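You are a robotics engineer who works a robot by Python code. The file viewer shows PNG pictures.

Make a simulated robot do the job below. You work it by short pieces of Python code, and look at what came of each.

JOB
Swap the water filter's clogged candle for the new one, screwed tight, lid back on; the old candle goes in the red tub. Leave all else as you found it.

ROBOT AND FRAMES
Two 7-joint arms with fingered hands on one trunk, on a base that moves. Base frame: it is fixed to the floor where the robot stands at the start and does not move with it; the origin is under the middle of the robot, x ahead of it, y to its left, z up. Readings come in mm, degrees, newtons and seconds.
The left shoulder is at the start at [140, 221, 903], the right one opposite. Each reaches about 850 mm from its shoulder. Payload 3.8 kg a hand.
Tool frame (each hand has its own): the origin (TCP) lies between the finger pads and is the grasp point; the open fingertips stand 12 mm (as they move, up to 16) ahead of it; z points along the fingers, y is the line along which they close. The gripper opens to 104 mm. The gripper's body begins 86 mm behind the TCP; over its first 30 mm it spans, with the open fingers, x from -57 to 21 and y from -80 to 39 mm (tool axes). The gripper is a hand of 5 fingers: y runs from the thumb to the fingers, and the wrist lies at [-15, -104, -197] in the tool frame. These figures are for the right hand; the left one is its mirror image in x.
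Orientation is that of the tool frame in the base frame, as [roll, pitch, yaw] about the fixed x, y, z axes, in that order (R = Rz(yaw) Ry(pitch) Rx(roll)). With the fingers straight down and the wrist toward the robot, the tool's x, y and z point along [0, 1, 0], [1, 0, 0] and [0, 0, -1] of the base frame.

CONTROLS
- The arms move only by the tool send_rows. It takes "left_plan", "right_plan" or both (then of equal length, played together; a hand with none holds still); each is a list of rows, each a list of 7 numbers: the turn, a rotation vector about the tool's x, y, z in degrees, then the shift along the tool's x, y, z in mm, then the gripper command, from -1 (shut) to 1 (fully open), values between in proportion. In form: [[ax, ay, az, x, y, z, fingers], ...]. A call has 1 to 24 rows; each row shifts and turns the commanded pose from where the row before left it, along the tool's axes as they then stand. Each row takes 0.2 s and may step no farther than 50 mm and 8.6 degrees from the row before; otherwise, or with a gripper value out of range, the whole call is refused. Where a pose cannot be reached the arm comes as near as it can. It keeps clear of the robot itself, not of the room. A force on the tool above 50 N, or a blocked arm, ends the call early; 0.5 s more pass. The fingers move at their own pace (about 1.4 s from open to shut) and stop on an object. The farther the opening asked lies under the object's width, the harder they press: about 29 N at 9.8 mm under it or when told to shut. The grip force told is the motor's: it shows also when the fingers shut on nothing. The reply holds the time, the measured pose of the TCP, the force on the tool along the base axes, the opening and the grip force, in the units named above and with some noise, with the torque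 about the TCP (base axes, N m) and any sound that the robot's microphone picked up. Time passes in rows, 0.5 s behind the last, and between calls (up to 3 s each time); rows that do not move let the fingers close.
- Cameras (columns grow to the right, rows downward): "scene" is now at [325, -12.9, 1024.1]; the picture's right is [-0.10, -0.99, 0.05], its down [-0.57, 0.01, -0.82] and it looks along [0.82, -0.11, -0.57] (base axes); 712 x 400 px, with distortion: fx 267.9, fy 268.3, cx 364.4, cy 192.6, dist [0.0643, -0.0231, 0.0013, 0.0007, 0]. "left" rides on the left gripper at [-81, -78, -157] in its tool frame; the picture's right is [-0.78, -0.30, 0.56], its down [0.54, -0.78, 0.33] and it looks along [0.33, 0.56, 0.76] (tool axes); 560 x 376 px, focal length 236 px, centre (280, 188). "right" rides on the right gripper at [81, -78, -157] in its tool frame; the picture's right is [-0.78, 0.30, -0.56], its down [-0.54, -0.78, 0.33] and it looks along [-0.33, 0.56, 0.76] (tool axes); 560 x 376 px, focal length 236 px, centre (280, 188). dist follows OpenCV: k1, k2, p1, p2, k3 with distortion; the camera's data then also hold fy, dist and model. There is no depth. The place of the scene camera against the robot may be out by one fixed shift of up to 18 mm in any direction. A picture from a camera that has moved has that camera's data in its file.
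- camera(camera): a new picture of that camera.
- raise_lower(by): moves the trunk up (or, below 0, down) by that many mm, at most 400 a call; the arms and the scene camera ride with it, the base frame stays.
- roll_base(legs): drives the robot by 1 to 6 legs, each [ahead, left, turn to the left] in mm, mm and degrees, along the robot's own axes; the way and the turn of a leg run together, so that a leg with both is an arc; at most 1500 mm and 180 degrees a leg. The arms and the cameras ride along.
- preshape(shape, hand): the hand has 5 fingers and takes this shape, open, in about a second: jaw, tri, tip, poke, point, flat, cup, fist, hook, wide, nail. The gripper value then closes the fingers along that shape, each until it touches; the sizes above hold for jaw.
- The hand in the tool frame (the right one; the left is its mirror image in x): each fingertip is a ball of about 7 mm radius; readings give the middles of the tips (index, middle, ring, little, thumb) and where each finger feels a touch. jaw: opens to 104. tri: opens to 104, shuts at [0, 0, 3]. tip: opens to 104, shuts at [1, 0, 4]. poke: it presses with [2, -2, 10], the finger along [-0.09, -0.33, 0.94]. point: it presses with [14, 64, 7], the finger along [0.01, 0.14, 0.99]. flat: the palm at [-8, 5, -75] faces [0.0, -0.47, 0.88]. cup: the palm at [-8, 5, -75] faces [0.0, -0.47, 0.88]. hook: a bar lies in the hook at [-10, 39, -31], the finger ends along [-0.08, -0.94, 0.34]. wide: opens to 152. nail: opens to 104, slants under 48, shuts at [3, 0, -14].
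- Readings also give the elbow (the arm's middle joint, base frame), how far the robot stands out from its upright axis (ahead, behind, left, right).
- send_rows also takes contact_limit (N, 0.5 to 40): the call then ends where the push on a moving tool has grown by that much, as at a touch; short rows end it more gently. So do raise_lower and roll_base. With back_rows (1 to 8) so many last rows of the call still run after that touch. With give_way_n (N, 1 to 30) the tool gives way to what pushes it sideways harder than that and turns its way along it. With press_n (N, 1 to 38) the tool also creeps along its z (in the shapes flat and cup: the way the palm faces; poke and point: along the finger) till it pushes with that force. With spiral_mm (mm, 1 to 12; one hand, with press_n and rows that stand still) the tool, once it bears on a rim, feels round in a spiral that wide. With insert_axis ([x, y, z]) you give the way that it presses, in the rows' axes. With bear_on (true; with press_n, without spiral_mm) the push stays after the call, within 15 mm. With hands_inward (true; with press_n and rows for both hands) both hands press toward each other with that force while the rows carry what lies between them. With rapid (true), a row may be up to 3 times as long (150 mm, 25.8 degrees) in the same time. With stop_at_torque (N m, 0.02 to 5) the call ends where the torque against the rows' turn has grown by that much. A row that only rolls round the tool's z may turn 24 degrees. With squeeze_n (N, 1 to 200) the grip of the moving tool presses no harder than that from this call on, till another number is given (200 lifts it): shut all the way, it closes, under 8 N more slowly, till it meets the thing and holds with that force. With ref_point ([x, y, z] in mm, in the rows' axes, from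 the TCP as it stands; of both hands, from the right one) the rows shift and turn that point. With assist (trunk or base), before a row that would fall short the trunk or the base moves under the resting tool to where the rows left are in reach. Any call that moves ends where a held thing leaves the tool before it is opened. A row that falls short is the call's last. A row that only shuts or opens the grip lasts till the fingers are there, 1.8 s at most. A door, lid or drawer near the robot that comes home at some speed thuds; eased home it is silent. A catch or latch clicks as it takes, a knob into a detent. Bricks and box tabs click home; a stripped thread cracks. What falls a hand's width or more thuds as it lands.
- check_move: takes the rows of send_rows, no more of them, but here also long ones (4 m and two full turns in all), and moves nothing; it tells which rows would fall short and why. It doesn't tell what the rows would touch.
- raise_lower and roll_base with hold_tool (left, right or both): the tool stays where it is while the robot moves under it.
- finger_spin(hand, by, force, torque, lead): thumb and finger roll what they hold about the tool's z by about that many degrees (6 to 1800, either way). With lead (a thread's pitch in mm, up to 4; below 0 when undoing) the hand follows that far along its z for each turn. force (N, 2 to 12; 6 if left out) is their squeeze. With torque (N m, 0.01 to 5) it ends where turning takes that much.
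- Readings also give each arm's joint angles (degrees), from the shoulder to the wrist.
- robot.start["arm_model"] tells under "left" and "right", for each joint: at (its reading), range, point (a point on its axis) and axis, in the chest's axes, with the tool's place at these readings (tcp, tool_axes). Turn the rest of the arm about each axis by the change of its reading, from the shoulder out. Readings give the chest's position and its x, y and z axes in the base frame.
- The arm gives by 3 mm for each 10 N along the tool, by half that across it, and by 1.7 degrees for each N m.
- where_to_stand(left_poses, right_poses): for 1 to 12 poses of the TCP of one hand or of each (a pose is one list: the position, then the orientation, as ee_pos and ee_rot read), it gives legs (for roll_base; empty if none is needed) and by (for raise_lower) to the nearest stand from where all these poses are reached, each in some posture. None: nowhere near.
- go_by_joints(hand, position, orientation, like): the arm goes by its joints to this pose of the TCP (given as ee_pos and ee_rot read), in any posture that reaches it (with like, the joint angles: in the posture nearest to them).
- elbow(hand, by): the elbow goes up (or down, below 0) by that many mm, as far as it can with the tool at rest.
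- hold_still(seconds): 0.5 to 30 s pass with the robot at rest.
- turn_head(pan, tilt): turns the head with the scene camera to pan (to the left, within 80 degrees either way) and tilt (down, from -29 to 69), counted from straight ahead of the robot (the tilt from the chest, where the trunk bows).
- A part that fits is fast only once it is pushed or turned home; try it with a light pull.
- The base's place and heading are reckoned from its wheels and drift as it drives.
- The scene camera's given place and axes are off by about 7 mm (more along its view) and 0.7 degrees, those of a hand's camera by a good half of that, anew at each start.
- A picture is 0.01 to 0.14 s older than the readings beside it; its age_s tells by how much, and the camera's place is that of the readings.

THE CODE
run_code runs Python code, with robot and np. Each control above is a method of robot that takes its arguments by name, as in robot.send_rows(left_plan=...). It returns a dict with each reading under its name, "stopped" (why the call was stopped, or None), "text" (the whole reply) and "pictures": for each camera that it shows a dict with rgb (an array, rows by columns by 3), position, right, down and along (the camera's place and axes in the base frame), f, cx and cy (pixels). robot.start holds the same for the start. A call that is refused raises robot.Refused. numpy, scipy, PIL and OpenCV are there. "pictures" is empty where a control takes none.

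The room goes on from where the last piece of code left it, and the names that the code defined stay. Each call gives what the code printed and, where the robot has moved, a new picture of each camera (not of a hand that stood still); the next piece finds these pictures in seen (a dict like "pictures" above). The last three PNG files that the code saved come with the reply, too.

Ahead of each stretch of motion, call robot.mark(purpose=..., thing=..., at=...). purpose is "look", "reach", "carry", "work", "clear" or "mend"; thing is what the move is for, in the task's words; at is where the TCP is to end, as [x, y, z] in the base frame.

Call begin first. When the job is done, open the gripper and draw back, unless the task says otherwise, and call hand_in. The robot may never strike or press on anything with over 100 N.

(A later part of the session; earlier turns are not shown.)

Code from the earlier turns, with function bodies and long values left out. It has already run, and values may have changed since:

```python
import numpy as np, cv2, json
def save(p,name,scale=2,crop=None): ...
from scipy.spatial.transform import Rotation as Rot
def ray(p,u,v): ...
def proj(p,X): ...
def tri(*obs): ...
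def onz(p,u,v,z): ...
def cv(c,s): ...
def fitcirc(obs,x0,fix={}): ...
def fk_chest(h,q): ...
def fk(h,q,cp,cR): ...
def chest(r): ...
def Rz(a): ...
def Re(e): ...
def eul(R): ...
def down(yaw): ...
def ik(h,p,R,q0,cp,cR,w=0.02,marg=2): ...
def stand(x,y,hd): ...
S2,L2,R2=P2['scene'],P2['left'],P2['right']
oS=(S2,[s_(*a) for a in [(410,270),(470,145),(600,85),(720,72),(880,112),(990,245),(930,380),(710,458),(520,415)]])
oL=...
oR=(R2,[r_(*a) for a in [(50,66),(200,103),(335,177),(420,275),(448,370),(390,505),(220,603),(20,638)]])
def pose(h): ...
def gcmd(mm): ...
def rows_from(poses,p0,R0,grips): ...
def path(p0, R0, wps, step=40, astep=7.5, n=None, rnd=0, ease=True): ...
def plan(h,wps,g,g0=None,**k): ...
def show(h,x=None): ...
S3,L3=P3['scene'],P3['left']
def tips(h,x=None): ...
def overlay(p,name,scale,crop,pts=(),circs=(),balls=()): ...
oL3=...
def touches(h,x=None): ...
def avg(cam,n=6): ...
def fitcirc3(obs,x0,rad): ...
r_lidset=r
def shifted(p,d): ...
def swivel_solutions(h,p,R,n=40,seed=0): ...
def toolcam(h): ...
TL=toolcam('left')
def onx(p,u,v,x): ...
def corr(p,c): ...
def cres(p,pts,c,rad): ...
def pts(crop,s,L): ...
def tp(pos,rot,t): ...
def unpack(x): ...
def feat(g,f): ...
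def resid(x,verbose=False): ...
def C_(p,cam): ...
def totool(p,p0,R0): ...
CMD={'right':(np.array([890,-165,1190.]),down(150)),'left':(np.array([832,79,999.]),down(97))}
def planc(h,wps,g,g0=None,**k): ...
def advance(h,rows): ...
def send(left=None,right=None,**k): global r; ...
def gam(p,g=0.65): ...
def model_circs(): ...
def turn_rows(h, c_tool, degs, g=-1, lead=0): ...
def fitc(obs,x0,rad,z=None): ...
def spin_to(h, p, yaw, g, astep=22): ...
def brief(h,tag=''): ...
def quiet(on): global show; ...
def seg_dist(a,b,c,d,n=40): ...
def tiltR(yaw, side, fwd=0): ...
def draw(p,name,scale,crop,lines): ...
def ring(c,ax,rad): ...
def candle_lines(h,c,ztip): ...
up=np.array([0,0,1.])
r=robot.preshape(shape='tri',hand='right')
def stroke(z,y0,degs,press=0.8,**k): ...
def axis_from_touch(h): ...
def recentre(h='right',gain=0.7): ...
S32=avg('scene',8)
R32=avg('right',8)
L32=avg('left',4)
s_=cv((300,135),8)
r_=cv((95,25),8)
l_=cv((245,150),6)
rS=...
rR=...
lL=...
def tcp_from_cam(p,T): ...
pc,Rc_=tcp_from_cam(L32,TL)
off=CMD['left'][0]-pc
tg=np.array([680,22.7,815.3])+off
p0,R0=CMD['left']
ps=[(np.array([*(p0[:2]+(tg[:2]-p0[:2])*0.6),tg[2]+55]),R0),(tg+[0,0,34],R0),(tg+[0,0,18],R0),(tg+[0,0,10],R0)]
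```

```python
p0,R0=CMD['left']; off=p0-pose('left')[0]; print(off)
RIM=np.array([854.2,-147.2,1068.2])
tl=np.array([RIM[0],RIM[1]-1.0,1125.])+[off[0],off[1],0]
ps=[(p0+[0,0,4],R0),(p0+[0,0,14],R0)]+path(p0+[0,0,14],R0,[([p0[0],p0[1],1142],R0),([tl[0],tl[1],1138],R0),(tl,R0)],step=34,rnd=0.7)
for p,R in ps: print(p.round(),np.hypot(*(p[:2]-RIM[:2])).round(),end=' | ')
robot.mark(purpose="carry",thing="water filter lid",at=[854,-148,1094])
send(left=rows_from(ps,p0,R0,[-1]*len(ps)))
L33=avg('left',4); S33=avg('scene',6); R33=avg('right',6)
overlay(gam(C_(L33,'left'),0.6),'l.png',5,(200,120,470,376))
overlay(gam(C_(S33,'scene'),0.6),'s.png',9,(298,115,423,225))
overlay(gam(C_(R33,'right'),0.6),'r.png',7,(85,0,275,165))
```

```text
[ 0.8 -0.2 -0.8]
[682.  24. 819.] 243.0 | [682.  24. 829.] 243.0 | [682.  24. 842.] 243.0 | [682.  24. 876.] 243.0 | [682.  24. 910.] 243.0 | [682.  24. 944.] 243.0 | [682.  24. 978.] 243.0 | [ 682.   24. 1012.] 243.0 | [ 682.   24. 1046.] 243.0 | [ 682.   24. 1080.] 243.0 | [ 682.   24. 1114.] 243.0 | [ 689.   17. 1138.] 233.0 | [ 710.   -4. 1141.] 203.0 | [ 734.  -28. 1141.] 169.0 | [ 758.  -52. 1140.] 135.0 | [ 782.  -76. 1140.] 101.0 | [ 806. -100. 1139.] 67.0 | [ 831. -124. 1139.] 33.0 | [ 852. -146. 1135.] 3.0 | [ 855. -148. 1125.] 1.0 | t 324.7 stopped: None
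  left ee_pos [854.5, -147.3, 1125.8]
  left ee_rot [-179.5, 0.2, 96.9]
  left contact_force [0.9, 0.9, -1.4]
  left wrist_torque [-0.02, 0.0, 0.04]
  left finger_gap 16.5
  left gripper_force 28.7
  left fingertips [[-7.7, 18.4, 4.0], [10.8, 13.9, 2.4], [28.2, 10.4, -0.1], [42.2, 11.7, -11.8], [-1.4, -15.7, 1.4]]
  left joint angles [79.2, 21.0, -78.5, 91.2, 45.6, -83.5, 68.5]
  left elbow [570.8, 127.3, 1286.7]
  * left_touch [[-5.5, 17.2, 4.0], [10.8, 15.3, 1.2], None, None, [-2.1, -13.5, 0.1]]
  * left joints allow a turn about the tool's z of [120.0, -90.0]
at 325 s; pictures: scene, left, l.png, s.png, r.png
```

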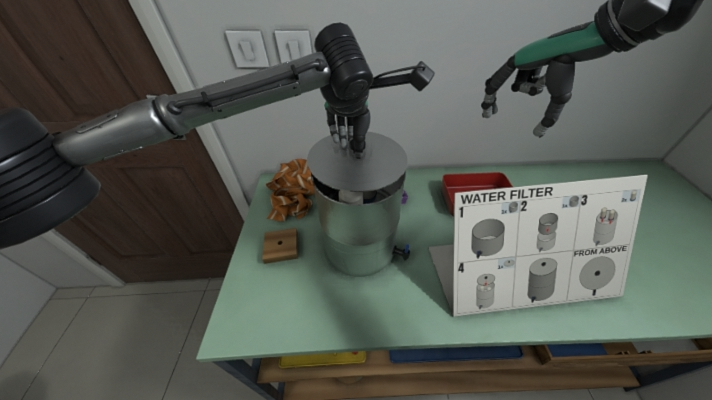

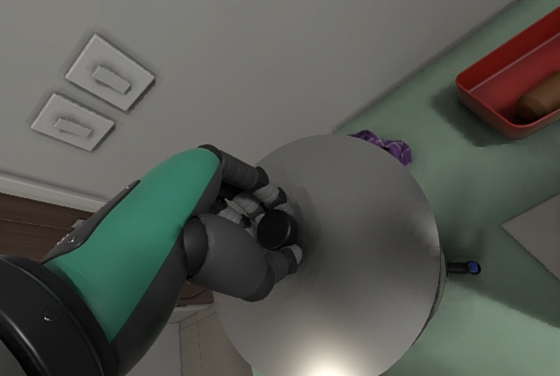

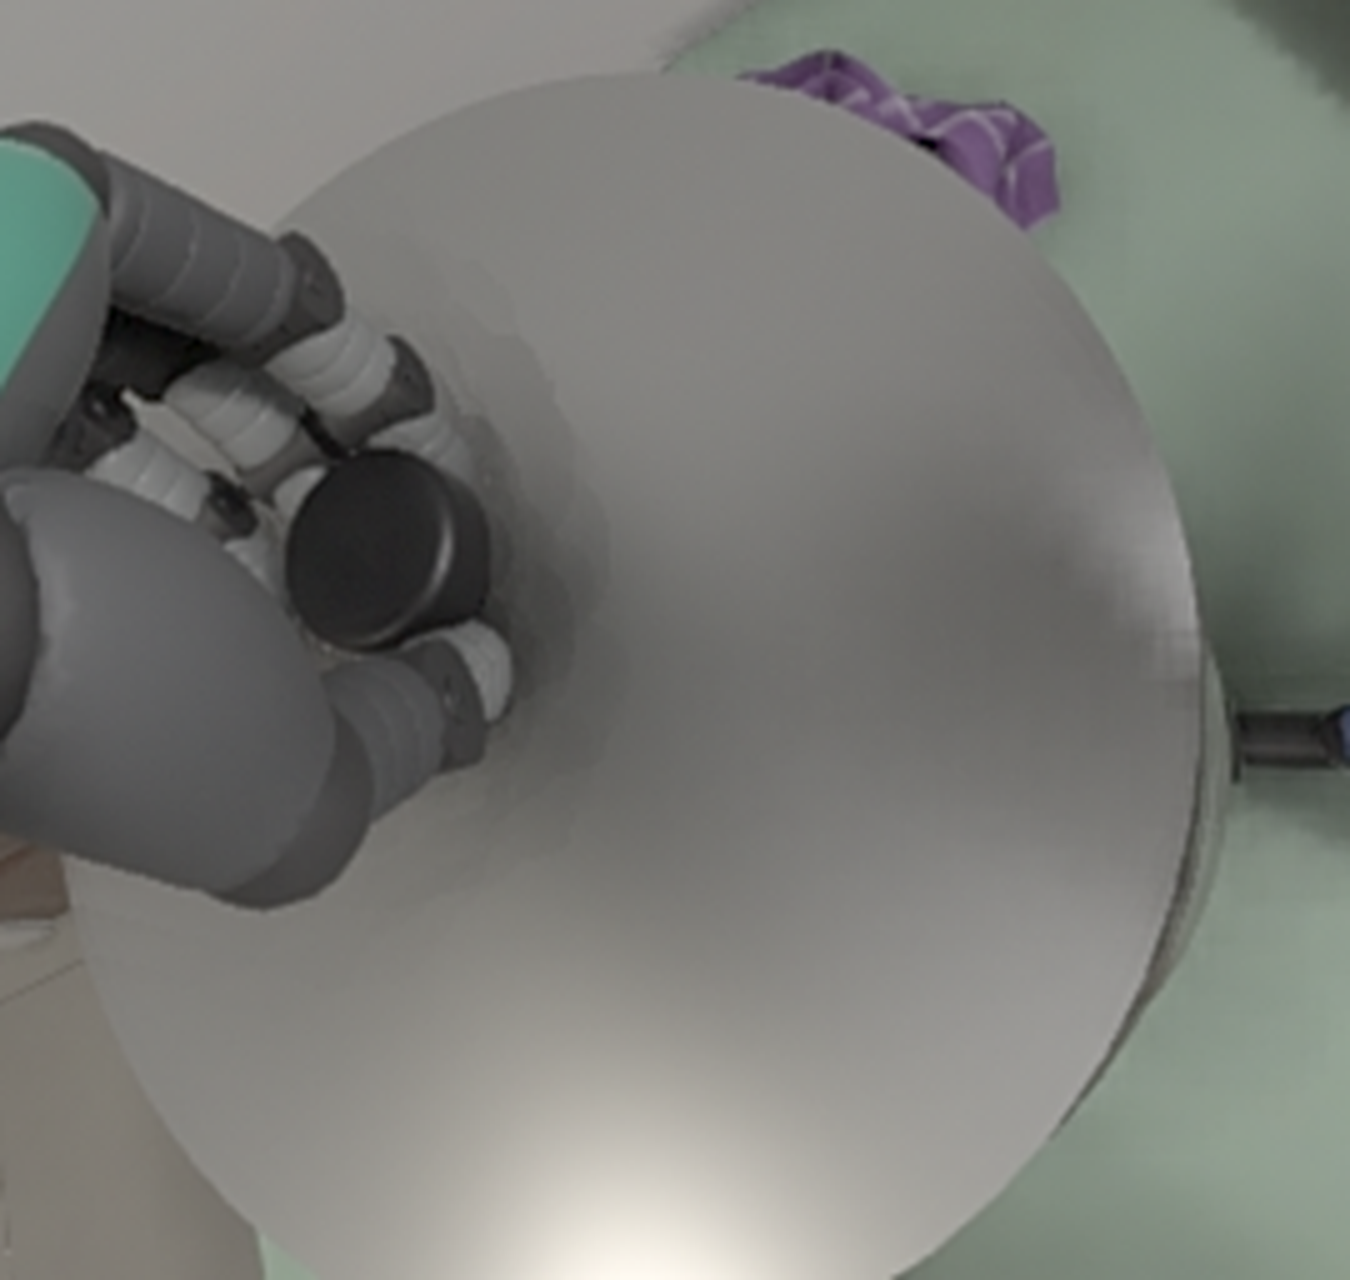

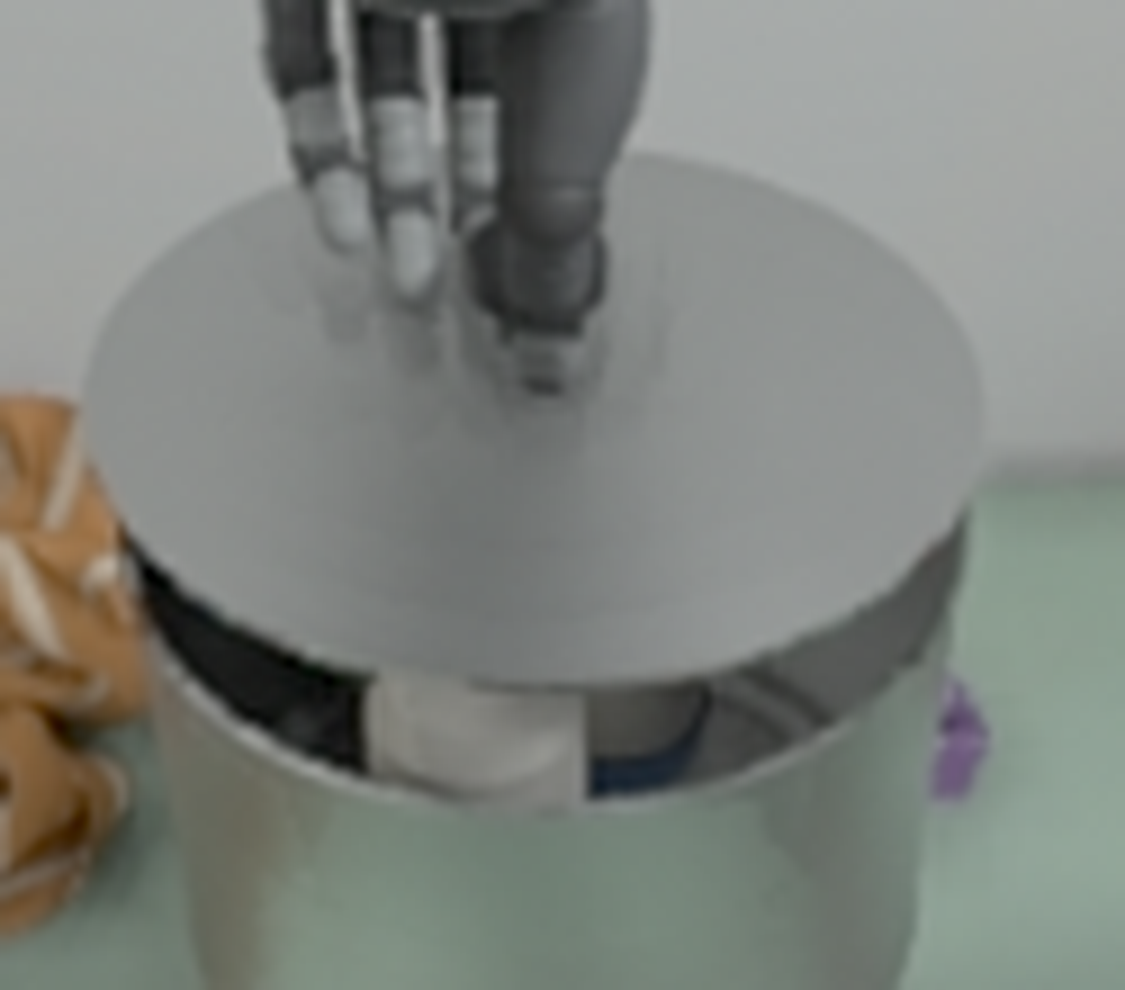

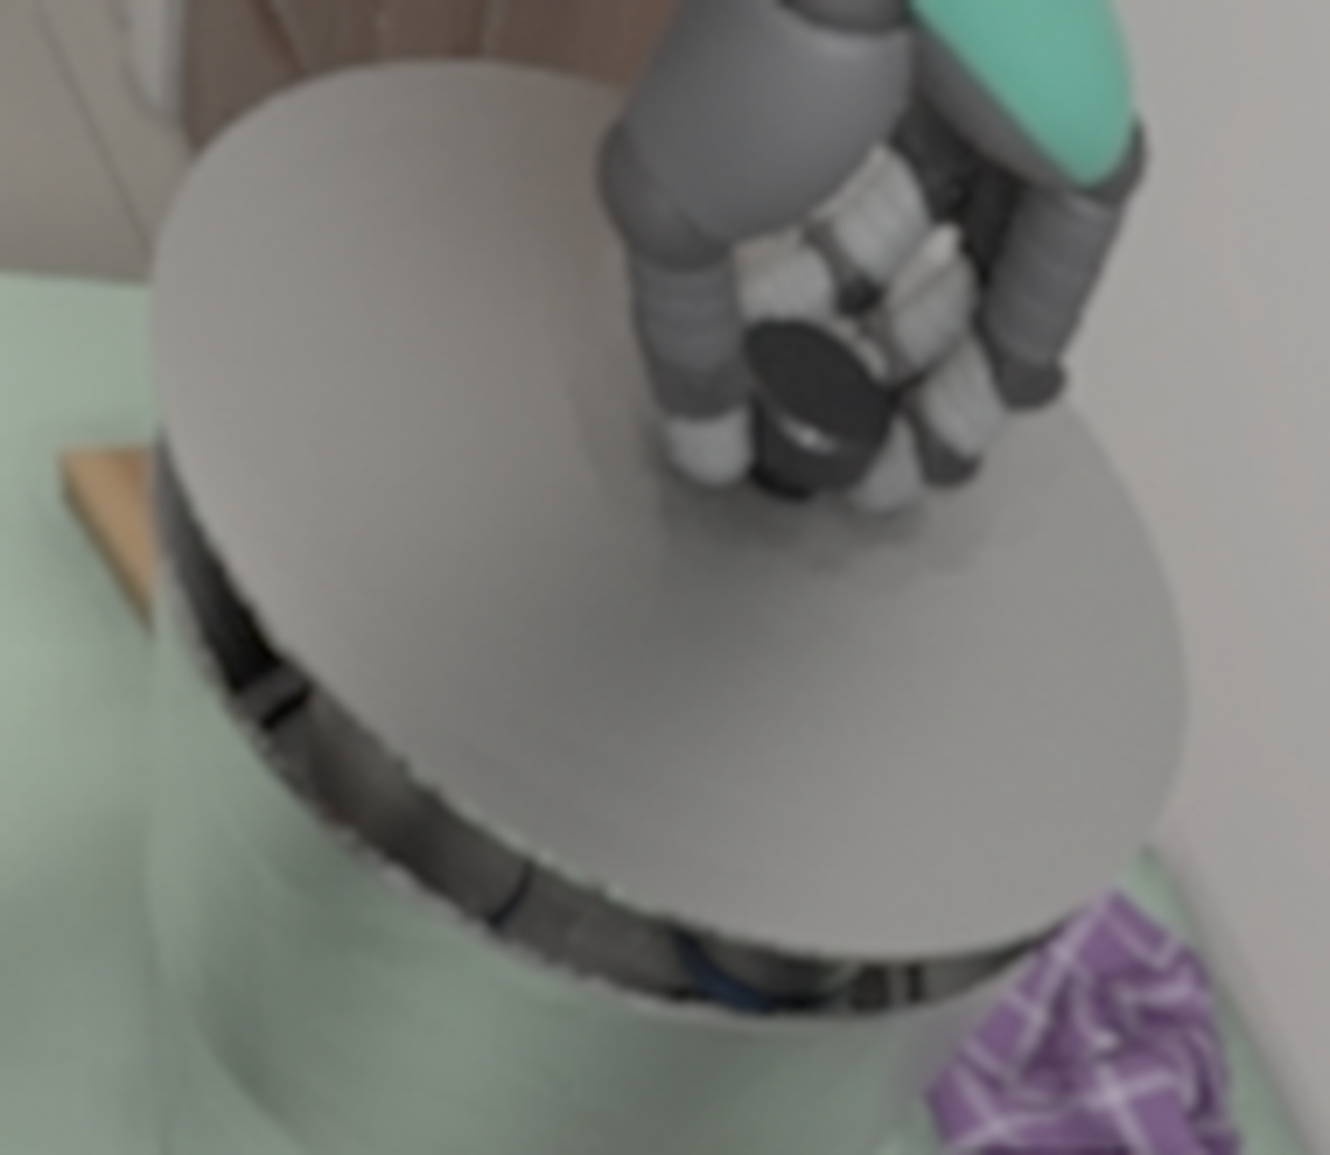

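```python
s_=cv((298,115),9); r_=cv((85,0),7); l_=cv((200,120),5)
lS=[s_(*a) for a in [(82,410),(140,275),(290,182),(660,153),(840,218),(950,320),(987,420),(930,548),(760,655),(560,687),(340,658),(150,555)]]
lR=[r_(*a) for a in [(150,330),(195,165),(310,80),(450,60),(620,88),(1070,410),(1160,560),(1188,700),(1140,855),(1030,935),(900,958),(660,915),(430,790),(250,615),(175,470)]]
lL=[l_(*a) for a in [(275,220),(440,112),(650,72),(850,112),(1030,232),(1145,420),(1200,680),(1165,930),(1050,1140),(900,1275),(255,1230),(130,1060),(62,870)]]
o=lambda *k:[{'s':(C_(S33,'scene'),lS),'r':(C_(R33,'right'),lR),'l':(C_(L33,'left'),lL)}[c] for c in k]
for k in ('s','r','l','sr','srl'): print(k,fitcirc3(o(*k),[854,-147,1100],103.3)[:2])
print('rim S',fitc([('scene',S33,[s_(*a) for a in [(150,635),(240,728),(370,785),(550,812),(730,782),(860,718),(935,645)]])],[854,-147,1068],99.9,z=1068.2))
print('rim R',fitc([('right',R33,[r_(*a) for a in [(175,600),(260,745),(370,860),(520,945),(680,1003),(830,1020),(950,1005)]])],[854,-147,1068],99.9,z=1068.2))
print(tcp_from_cam(L33,TL)[0],eul(tcp_from_cam(L33,TL)[1]),CMD['left'][0])
```

```text
s (array([ 858.5, -144.8, 1100.5]), array([ 1.5, -1.8]))
r (array([ 854.3, -147.1, 1105.1]), array([ 2.3, -2. ]))
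l (array([ 858. , -144.2, 1102.3]), array([ 1.4, -1.7]))
sr (array([ 855. , -145.5, 1103.4]), array([ 2. , -2.1]))
srl (array([ 856.6, -144.8, 1102.2]), array([ 1.6, -2.2]))
rim S (array([ 853. , -147.6, 1068.2]), 0.21)
rim R (array([ 853.3, -146.4, 1068.2]), 0.57)
[ 855.7 -146.8 1125.9] [-179.6    0.2   97. ] [ 855.  -148.4 1125. ]
at 325 s; pictures: none, as the robot has not moved
```

```python
p0,R0=CMD['left']; pa=tcp_from_cam(L33,TL)[0]; off=p0-pa
LC=np.array([856.4,-145.1,1102.3]); n=np.array([np.radians(1.7),np.radians(-1.9),1]); n/=np.linalg.norm(n)
ax=np.cross(n,up); dR_=Rot.from_rotvec(ax).as_matrix()
def lidpose(z): return (np.array([853.6,-147.1,z])+dR_@(pa-LC)+off,dR_@R0)
print(lidpose(1070.3)[0],eul(lidpose(1070)[1]))
send(left=rows_from([lidpose(1095),lidpose(1086)],p0,R0,[-1,-1]))
p0,R0=CMD['left']
zs=np.arange(1083,1064,-2.5)
send(left=rows_from([(p0+[0,0,z-1086],R0) for z in zs],p0,R0,[-1]*len(zs)),contact_limit=6); print(r['text'][-300:])
L34=avg('left',4); S34=avg('scene',6); R34=avg('right',6)
overlay(gam(C_(S34,'scene'),0.6),'s.png',9,(298,125,423,235),circs=[(853.6,-147.1,1070.3,103.3)])
overlay(gam(C_(R34,'right'),0.6),'r.png',7,(85,0,275,165),circs=[(853.6,-147.1,1070.3,103.3)])
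```

```text
[ 851.5 -149.7 1093. ] [178.5   2.1  97. ]
t 325.5 stopped: None
  left ee_pos [850.7, -147.8, 1107.4]
  left ee_rot [178.9, 2.4, 97.6]
  left contact_force [0.0, -0.3, -1.8]
  left wrist_torque [0.03, -0.01, -0.01]
  left finger_gap 16.5
  left gripper_force 28.8
  left fingertips [[-6.8, 18.2, 3.6], [10.8, 13.9, 2.4], [28.2, 10.4, -0.1], [42.2, 11.7, -11.8], [-1.4, -15.7, 1.4]]
  left joint angles [77.4, 23.1, -80.2, 94.2, 43.1, -80.5, 72.4]
  left elbow [564.6, 137.3, 1277.4]
  * left_touch [[-5.4, 18.2, 2.6], [11.5, 13.9, 2.6], None, None, [-1.8, -13.5, -0.7]]
  * left joints allow a turn about the tool's z of [130.0, -100.0]
t 327.8 stopped: stopped in row 8 (left hand): the force on the tool changed by as much as was asked; the commanded pose now lies on the row's line, as far along as the tool got
  left ee_pos [851.2, -149.3, 1092.6]
  left ee_rot [178.9, 2.4, 97.5]
  left contact_force [0.1, 0.7, -1.6]
  left wrist_torque [-0.08, -0.03, -0.02]
  left finger_gap 16.8
  left gripper_force 28.7
  left fingertips [[-6.8, 18.2, 3.6], [10.8, 13.9, 2.4], [28.2, 10.4, -0.1], [42.2, 11.7, -11.8], [-1.4, -15.7, 1.4]]
  left joint angles [75.9, 22.8, -80.8, 93.4, 41.6, -79.3, 72.8]
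  left elbow [564.0, 133.8, 1272.3]
  * left_touch [[-5.0, 18.1, 3.5], [11.2, 14.0, 2.7], None, None, [-2.8, -13.7, 0.4]]
  * left joints allow a turn about the tool's z of [130.0, -100.0]
  * stopped in row 8 (left hand) the force on the tool changed by as much as was asked; the commanded pose now lies on the row's line, as far along as the tool got
289.8, -204.1, 1336.2]
chest axes: [[0.9931, 0.1168, -0.008], [-0.1168, 0.9932, 0.0001], [0.008, 0.0009, 1.0]]
head pan, tilt: [-3.0, 44.9]
stopped in row 8 (left hand): the force on the tool changed by as much as was asked; the commanded pose now lies on the row's line, as far along as the tool got
at 328 s; pictures: scene, left, s.png, r.png
```

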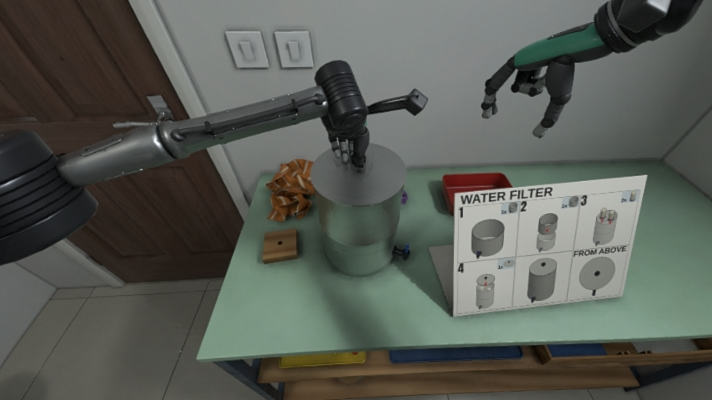

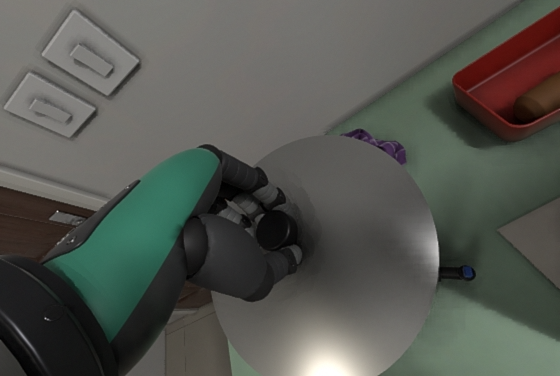

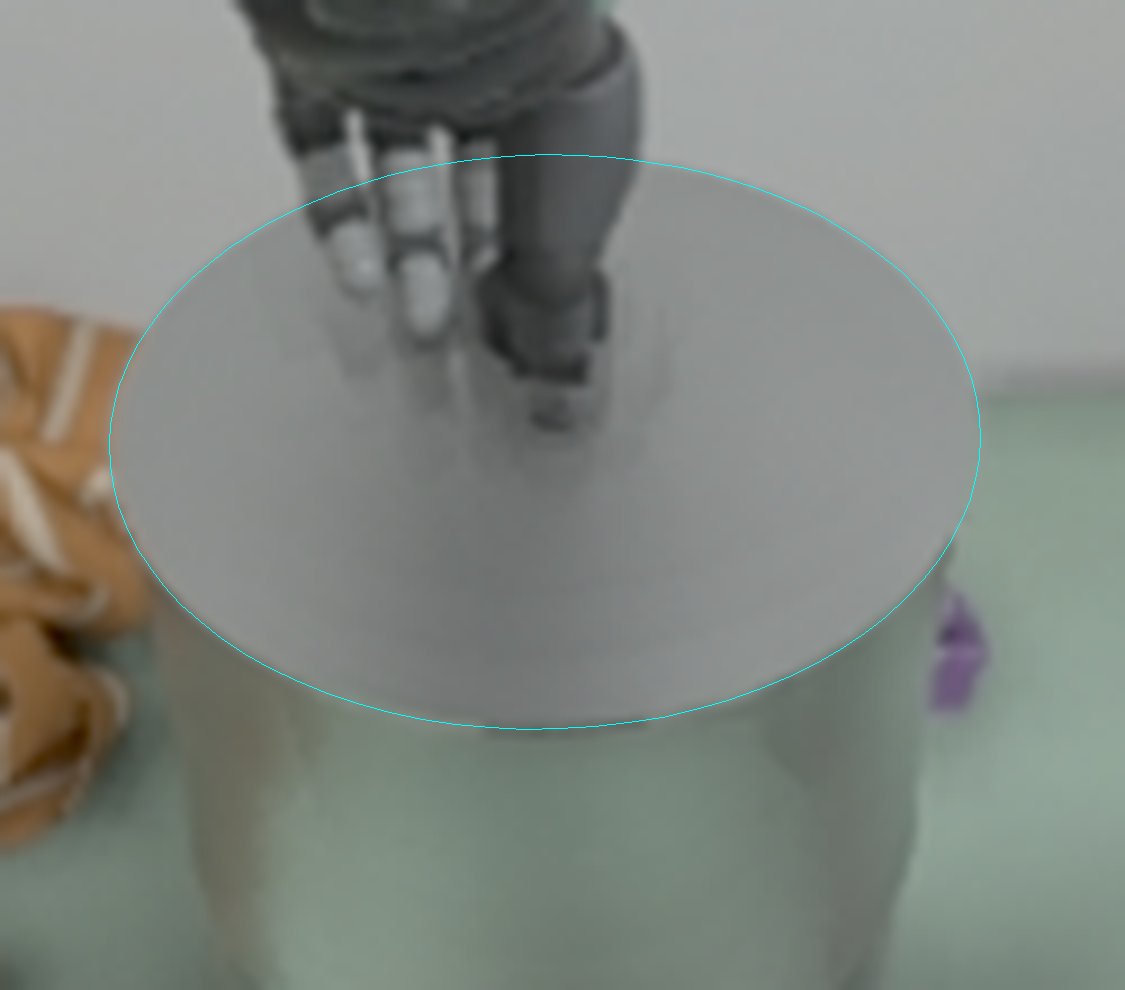

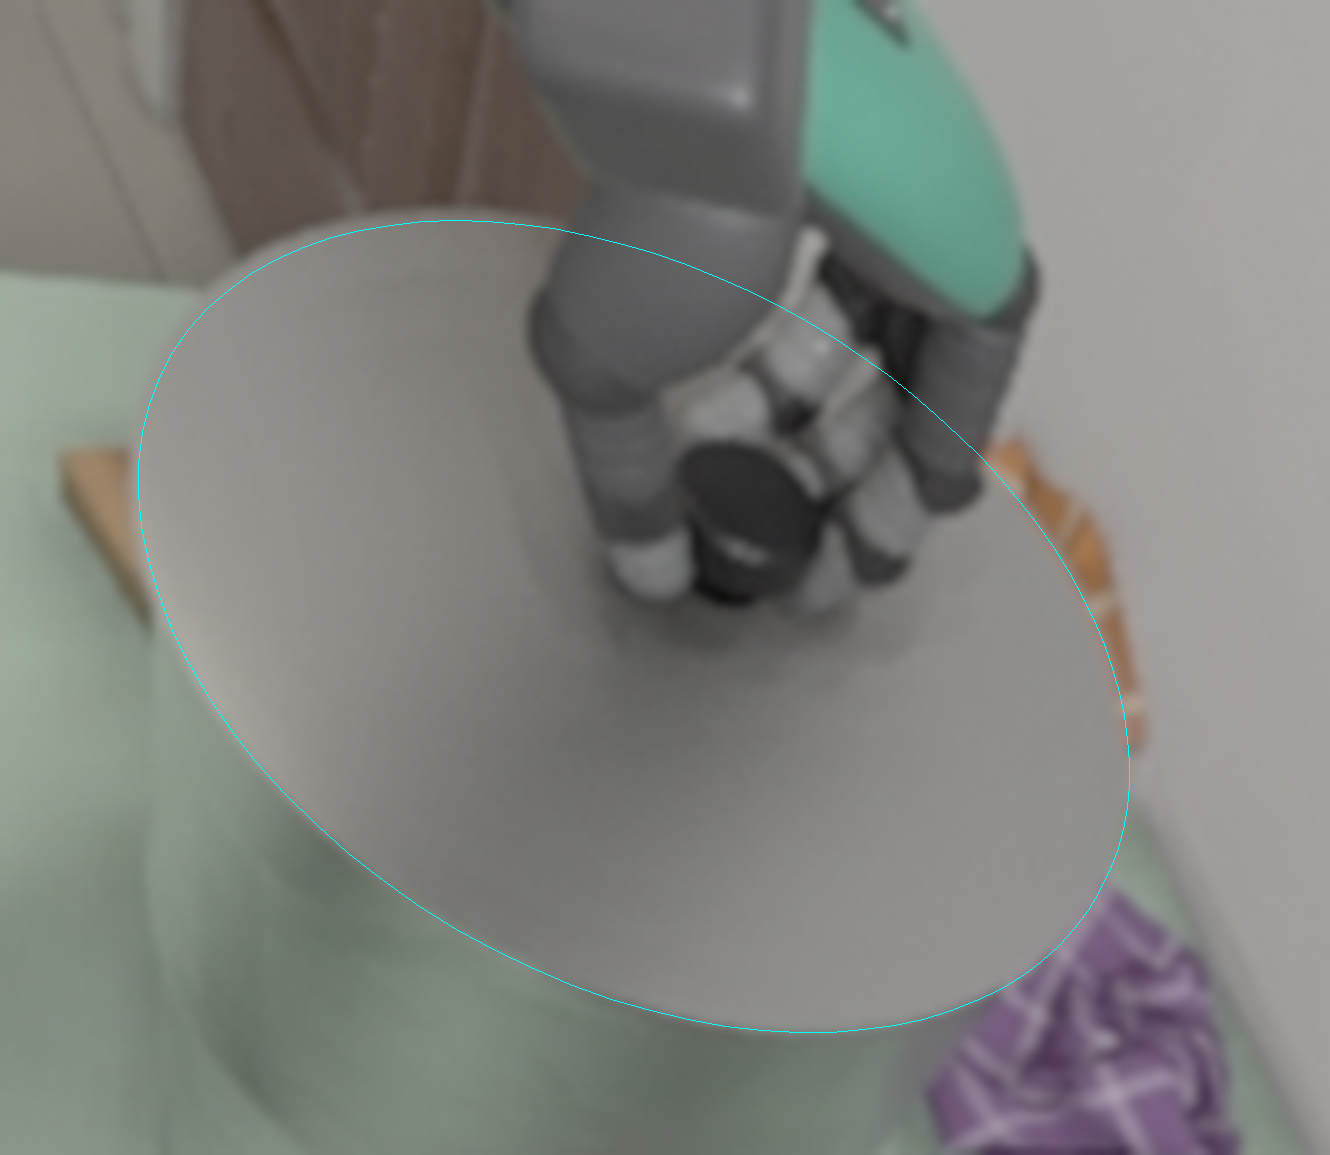

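```python
robot.mark(purpose="work",thing="water filter lid",at=[851,-149,1092])
p0,R0=CMD['left']
send(left=rows_from([(p0+[0,0,-d],R0) for d in (1,2,3,3.5,3.5,3.5)],p0,R0,[-1]*6),contact_limit=16); print(r['text'][-300:])
```

```text
t 329.3 stopped: None
  left ee_pos [851.3, -148.3, 1093.5]
  left ee_rot [179.1, 2.5, 97.6]
  left contact_force [1.3, -0.4, 5.6]
  left wrist_torque [-0.03, 0.2, 0.08]
  left finger_gap 16.8
  left gripper_force 29.2
  left fingertips [[-8.2, 17.1, 3.7], [10.8, 13.9, 2.4], [28.2, 10.4, -0.1], [42.2, 11.7, -11.8], [-1.4, -15.7, 1.4]]
  left joint angles [75.8, 22.7, -80.7, 93.2, 41.7, -79.3, 72.8]
  left elbow [561.9, 137.3, 1271.0]
  * left_mean force [-0.01, 0.0, 5.69]
  * left_touch [[-6.3, 17.5, 3.1], [11.2, 14.6, 2.3], None, None, [-1.7, -14.4, 1.9]]
  * right_mean force [0.0, 0.21, -0.09]
  * left joints allow a turn about the tool's z of [130.0, -100.0]
0.0, -100.0]
trunk travel left (down, up): [-407.0, 50.0]
robot x, y, heading: [318.9, -203.5, 6.8]
stands out: [591.0, 362.0, 373.0, 560.0]
chest position: [288.6, -204.5, 1336.8]
chest axes: [[0.9931, 0.1168, -0.0073], [-0.1168, 0.9932, -0.0001], [0.0072, 0.0009, 1.0]]
head pan, tilt: [-3.0, 44.9]
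at 329 s; pictures: scene
```

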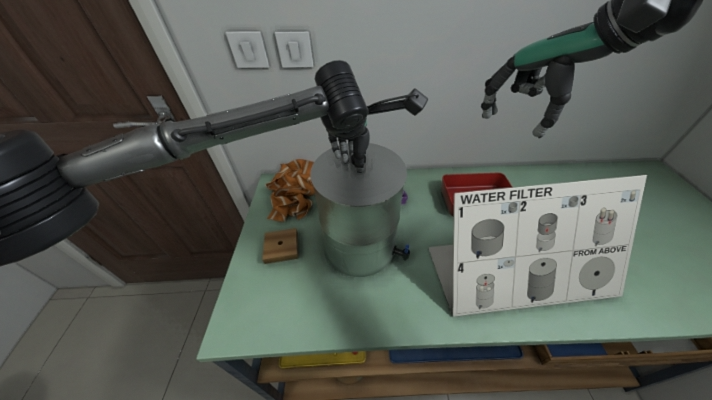

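```python
robot.mark(purpose="clear",thing="water filter lid",at=[690,60,1230])
p0,R0=CMD['left']; p1=p0+[0,0,3]
rows=rows_from([(p1,R0)],p0,R0,[-1])+[[0,0,0,0,0,0,gcmd(52)]]
ps=path(p1,R0,[(p1+[0,0,70],down(97)),([690,60,1230],down(97))],step=36,rnd=0.7)
rows+=rows_from(ps,p1,R0,list(np.linspace(gcmd(56),1,len(ps))))
send(left=rows)
S35=avg('scene',8); R35=avg('right',8); L35=avg('left',6)
overlay(gam(C_(S35,'scene'),0.6),'s.png',8,(298,135,423,290),circs=[(853.6,-147.1,1070.3,103.3)])
overlay(gam(C_(R35,'right'),0.6),'r.png',7,(85,15,275,180))
overlay(gam(C_(L35,'left'),0.6),'l.png',4,(260,0,560,300))
```

```text
t 333.5 stopped: None
  left ee_pos [691.2, 62.0, 1230.8]
  left ee_rot [179.8, -0.1, 96.9]
  left contact_force [0.4, -0.1, -0.3]
  left wrist_torque [0.01, 0.01, -0.01]
  left finger_gap 103.8
  left gripper_force 0.0
  left fingertips [[-6.3, 58.8, 2.9], [11.4, 59.7, 4.2], [28.4, 59.9, -0.2], [41.6, 54.1, -16.9], [-0.9, -59.5, 2.1]]
  left joint angles [79.9, 73.5, -60.5, 133.9, 69.3, -86.7, 57.7]
  left elbow [381.7, 302.7, 1329.4]
  * left joints allow a turn about the tool's z of [220.0, -130.0]
at 333 s; pictures: scene, left, s.png, r.png, l.png
```

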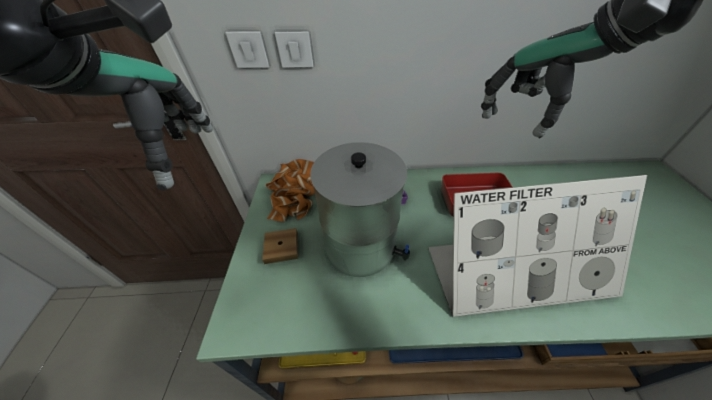

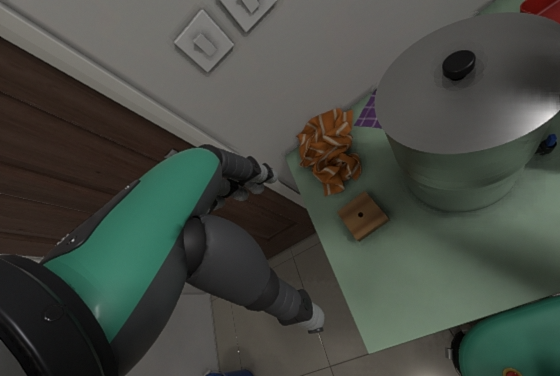

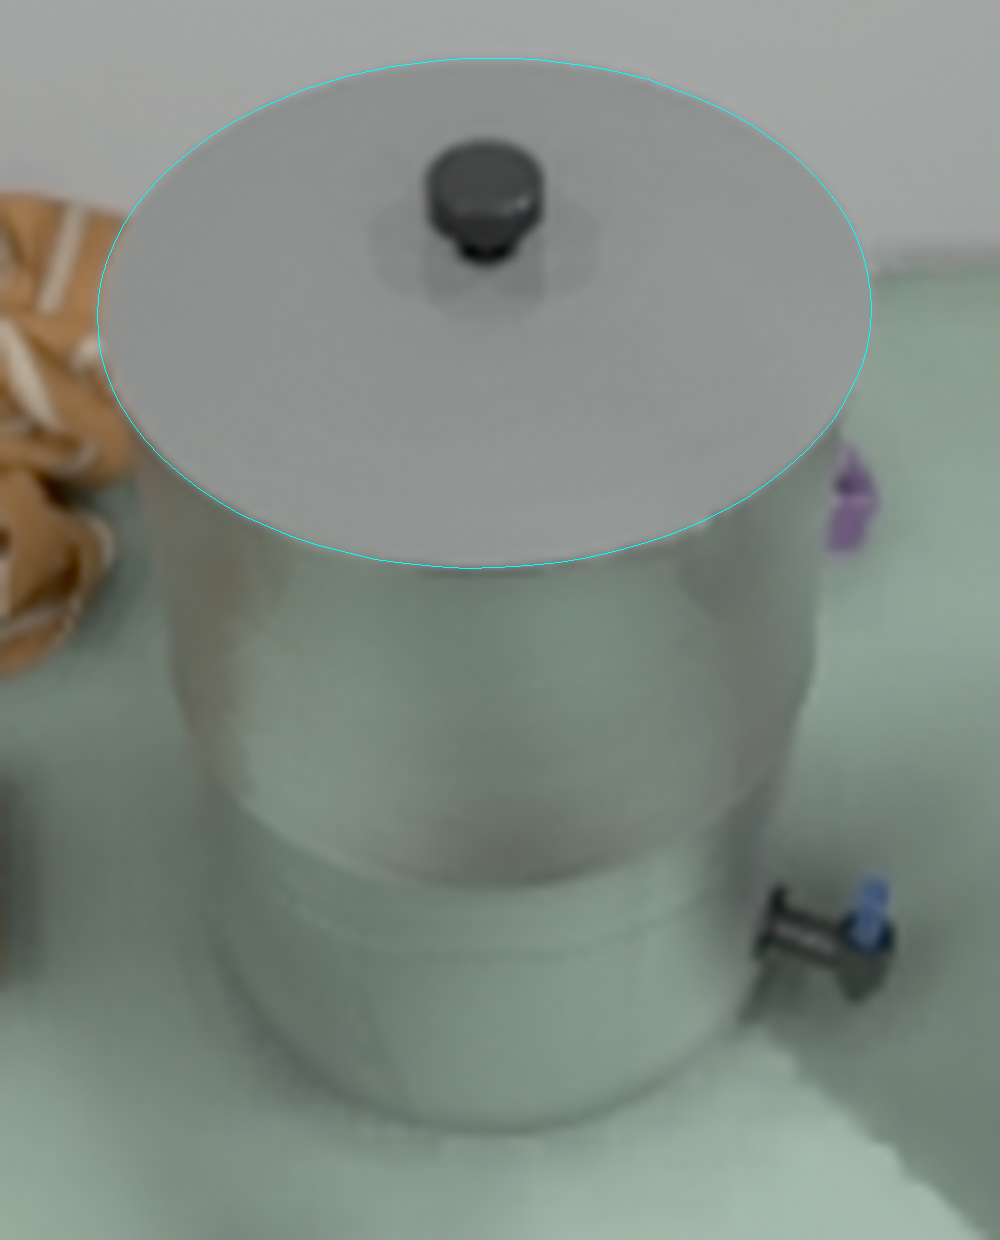

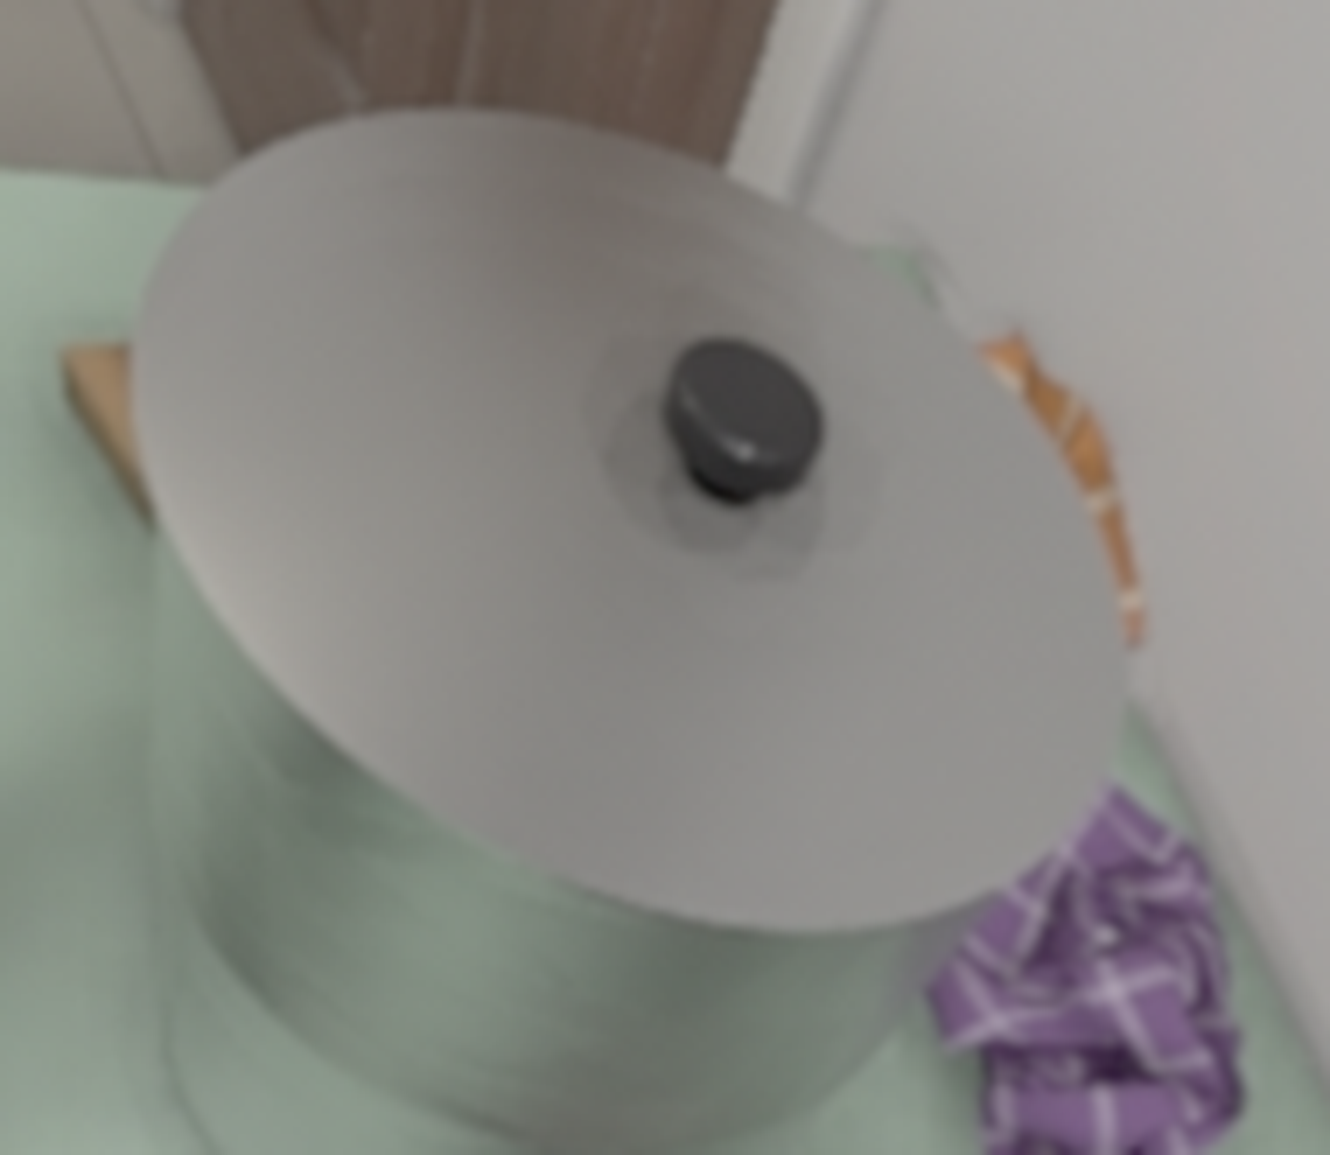

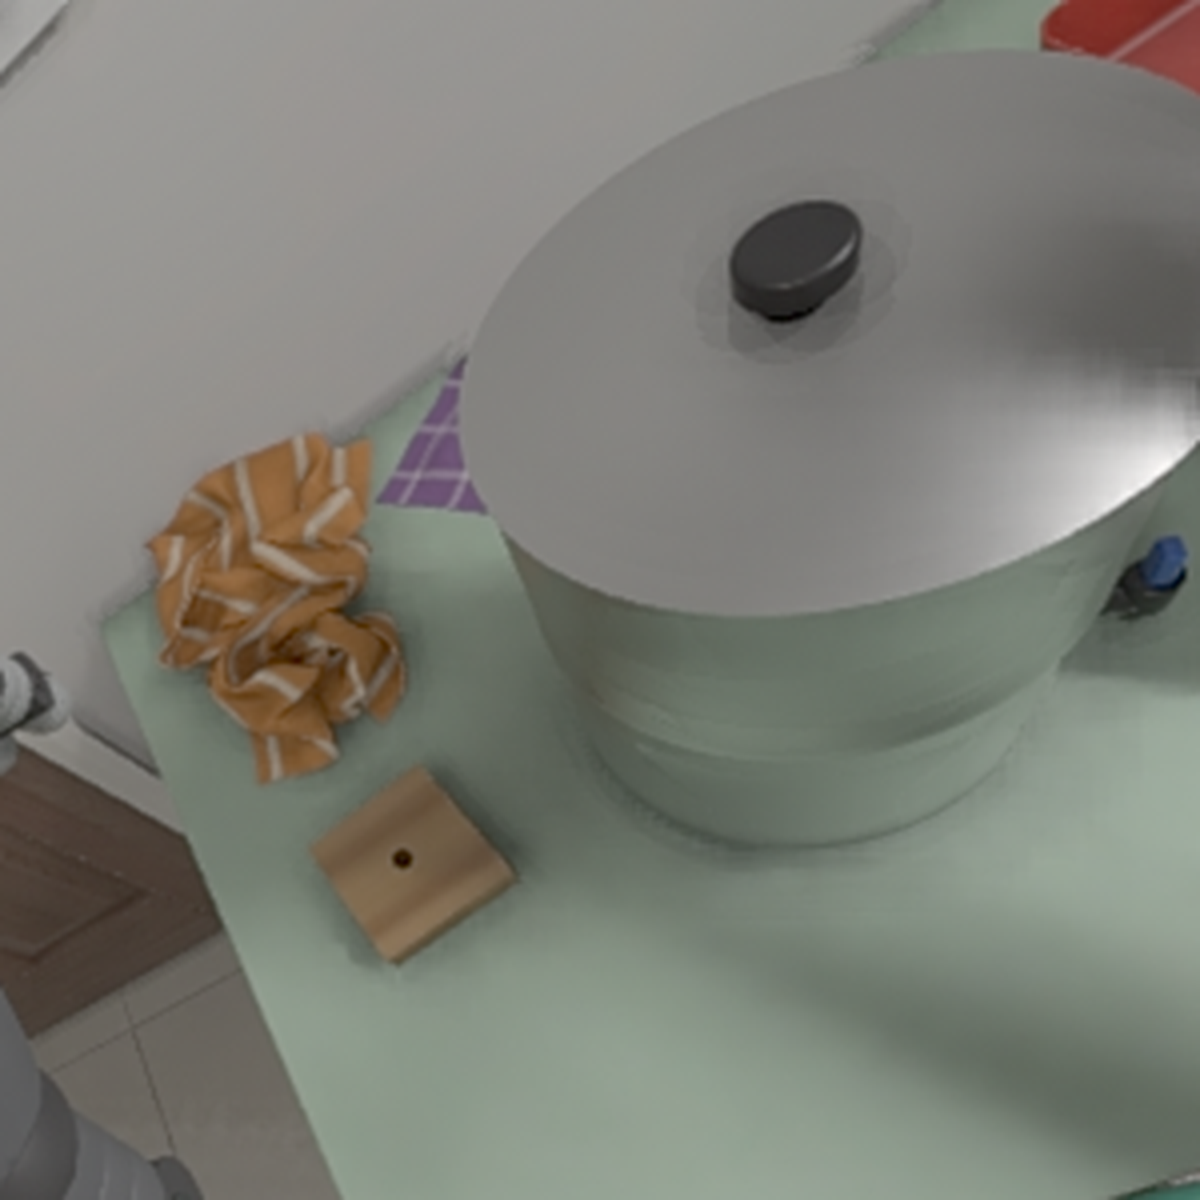

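```python
s_=cv((298,135),8); r_=cv((85,15),7); l_=cv((260,0),4)
lS=[s_(*a) for a in [(99,315),(150,190),(300,88),(490,57),(680,92),(820,190),(872,310),(825,440),(680,533),(480,570),(290,533),(150,440)]]
lR=[r_(*a) for a in [(130,380),(175,220),(290,135),(460,106),(720,168),(900,275),(1040,420),(1115,570),(1130,700),(1080,830),(960,912),(820,934),(600,890),(380,780),(220,620),(155,505)]]
lL=[l_(*a) for a in [(460,415),(510,280),(660,150),(850,68),(1010,48),(1150,72),(1195,445),(1080,530),(930,592),(770,617),(610,595),(500,520)]]
o=lambda *k:[{'s':(C_(S35,'scene'),lS),'r':(C_(R35,'right'),lR),'l':(C_(L35,'left'),lL)}[c] for c in k]
for k in ('s','r','l','srl'): print(k,fitcirc3(o(*k),[854,-147,1070],103.3)[:2])
print('at start',fitcirc3([(C_(S2,'scene'),oS[1]),(C_(L2,'left'),oL[1]),(C_(R2,'right'),oR[1]),(C_(L3,'left'),oL3[1])],[854,-147,1070],103.3)[:2])
save(np.vstack([S2['rgb'][130:330,230:680],S35['rgb'][130:330,230:680]]),'s.png',3)
save(gam(R35,0.6),'r.png',6,(200,200,360,340))
print(r['right_finger_gap'],r['left_finger_gap'])
```

```text
s (array([ 855.3, -147.5, 1068.6]), array([-0.4, -1.1]))
r (array([ 850.9, -151.3, 1073.1]), array([ 0.7, -0.1]))
l (array([ 852.6, -150.7, 1067.8]), array([0.3, 0.6]))
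srl (array([ 851.6, -149.2, 1071.1]), array([ 0.3, -0.6]))
at start (array([ 848.7, -142.6, 1070.5]), array([ 0.3, -0.5]))
64.9 103.8
at 333 s; pictures: s.png, r.png
```

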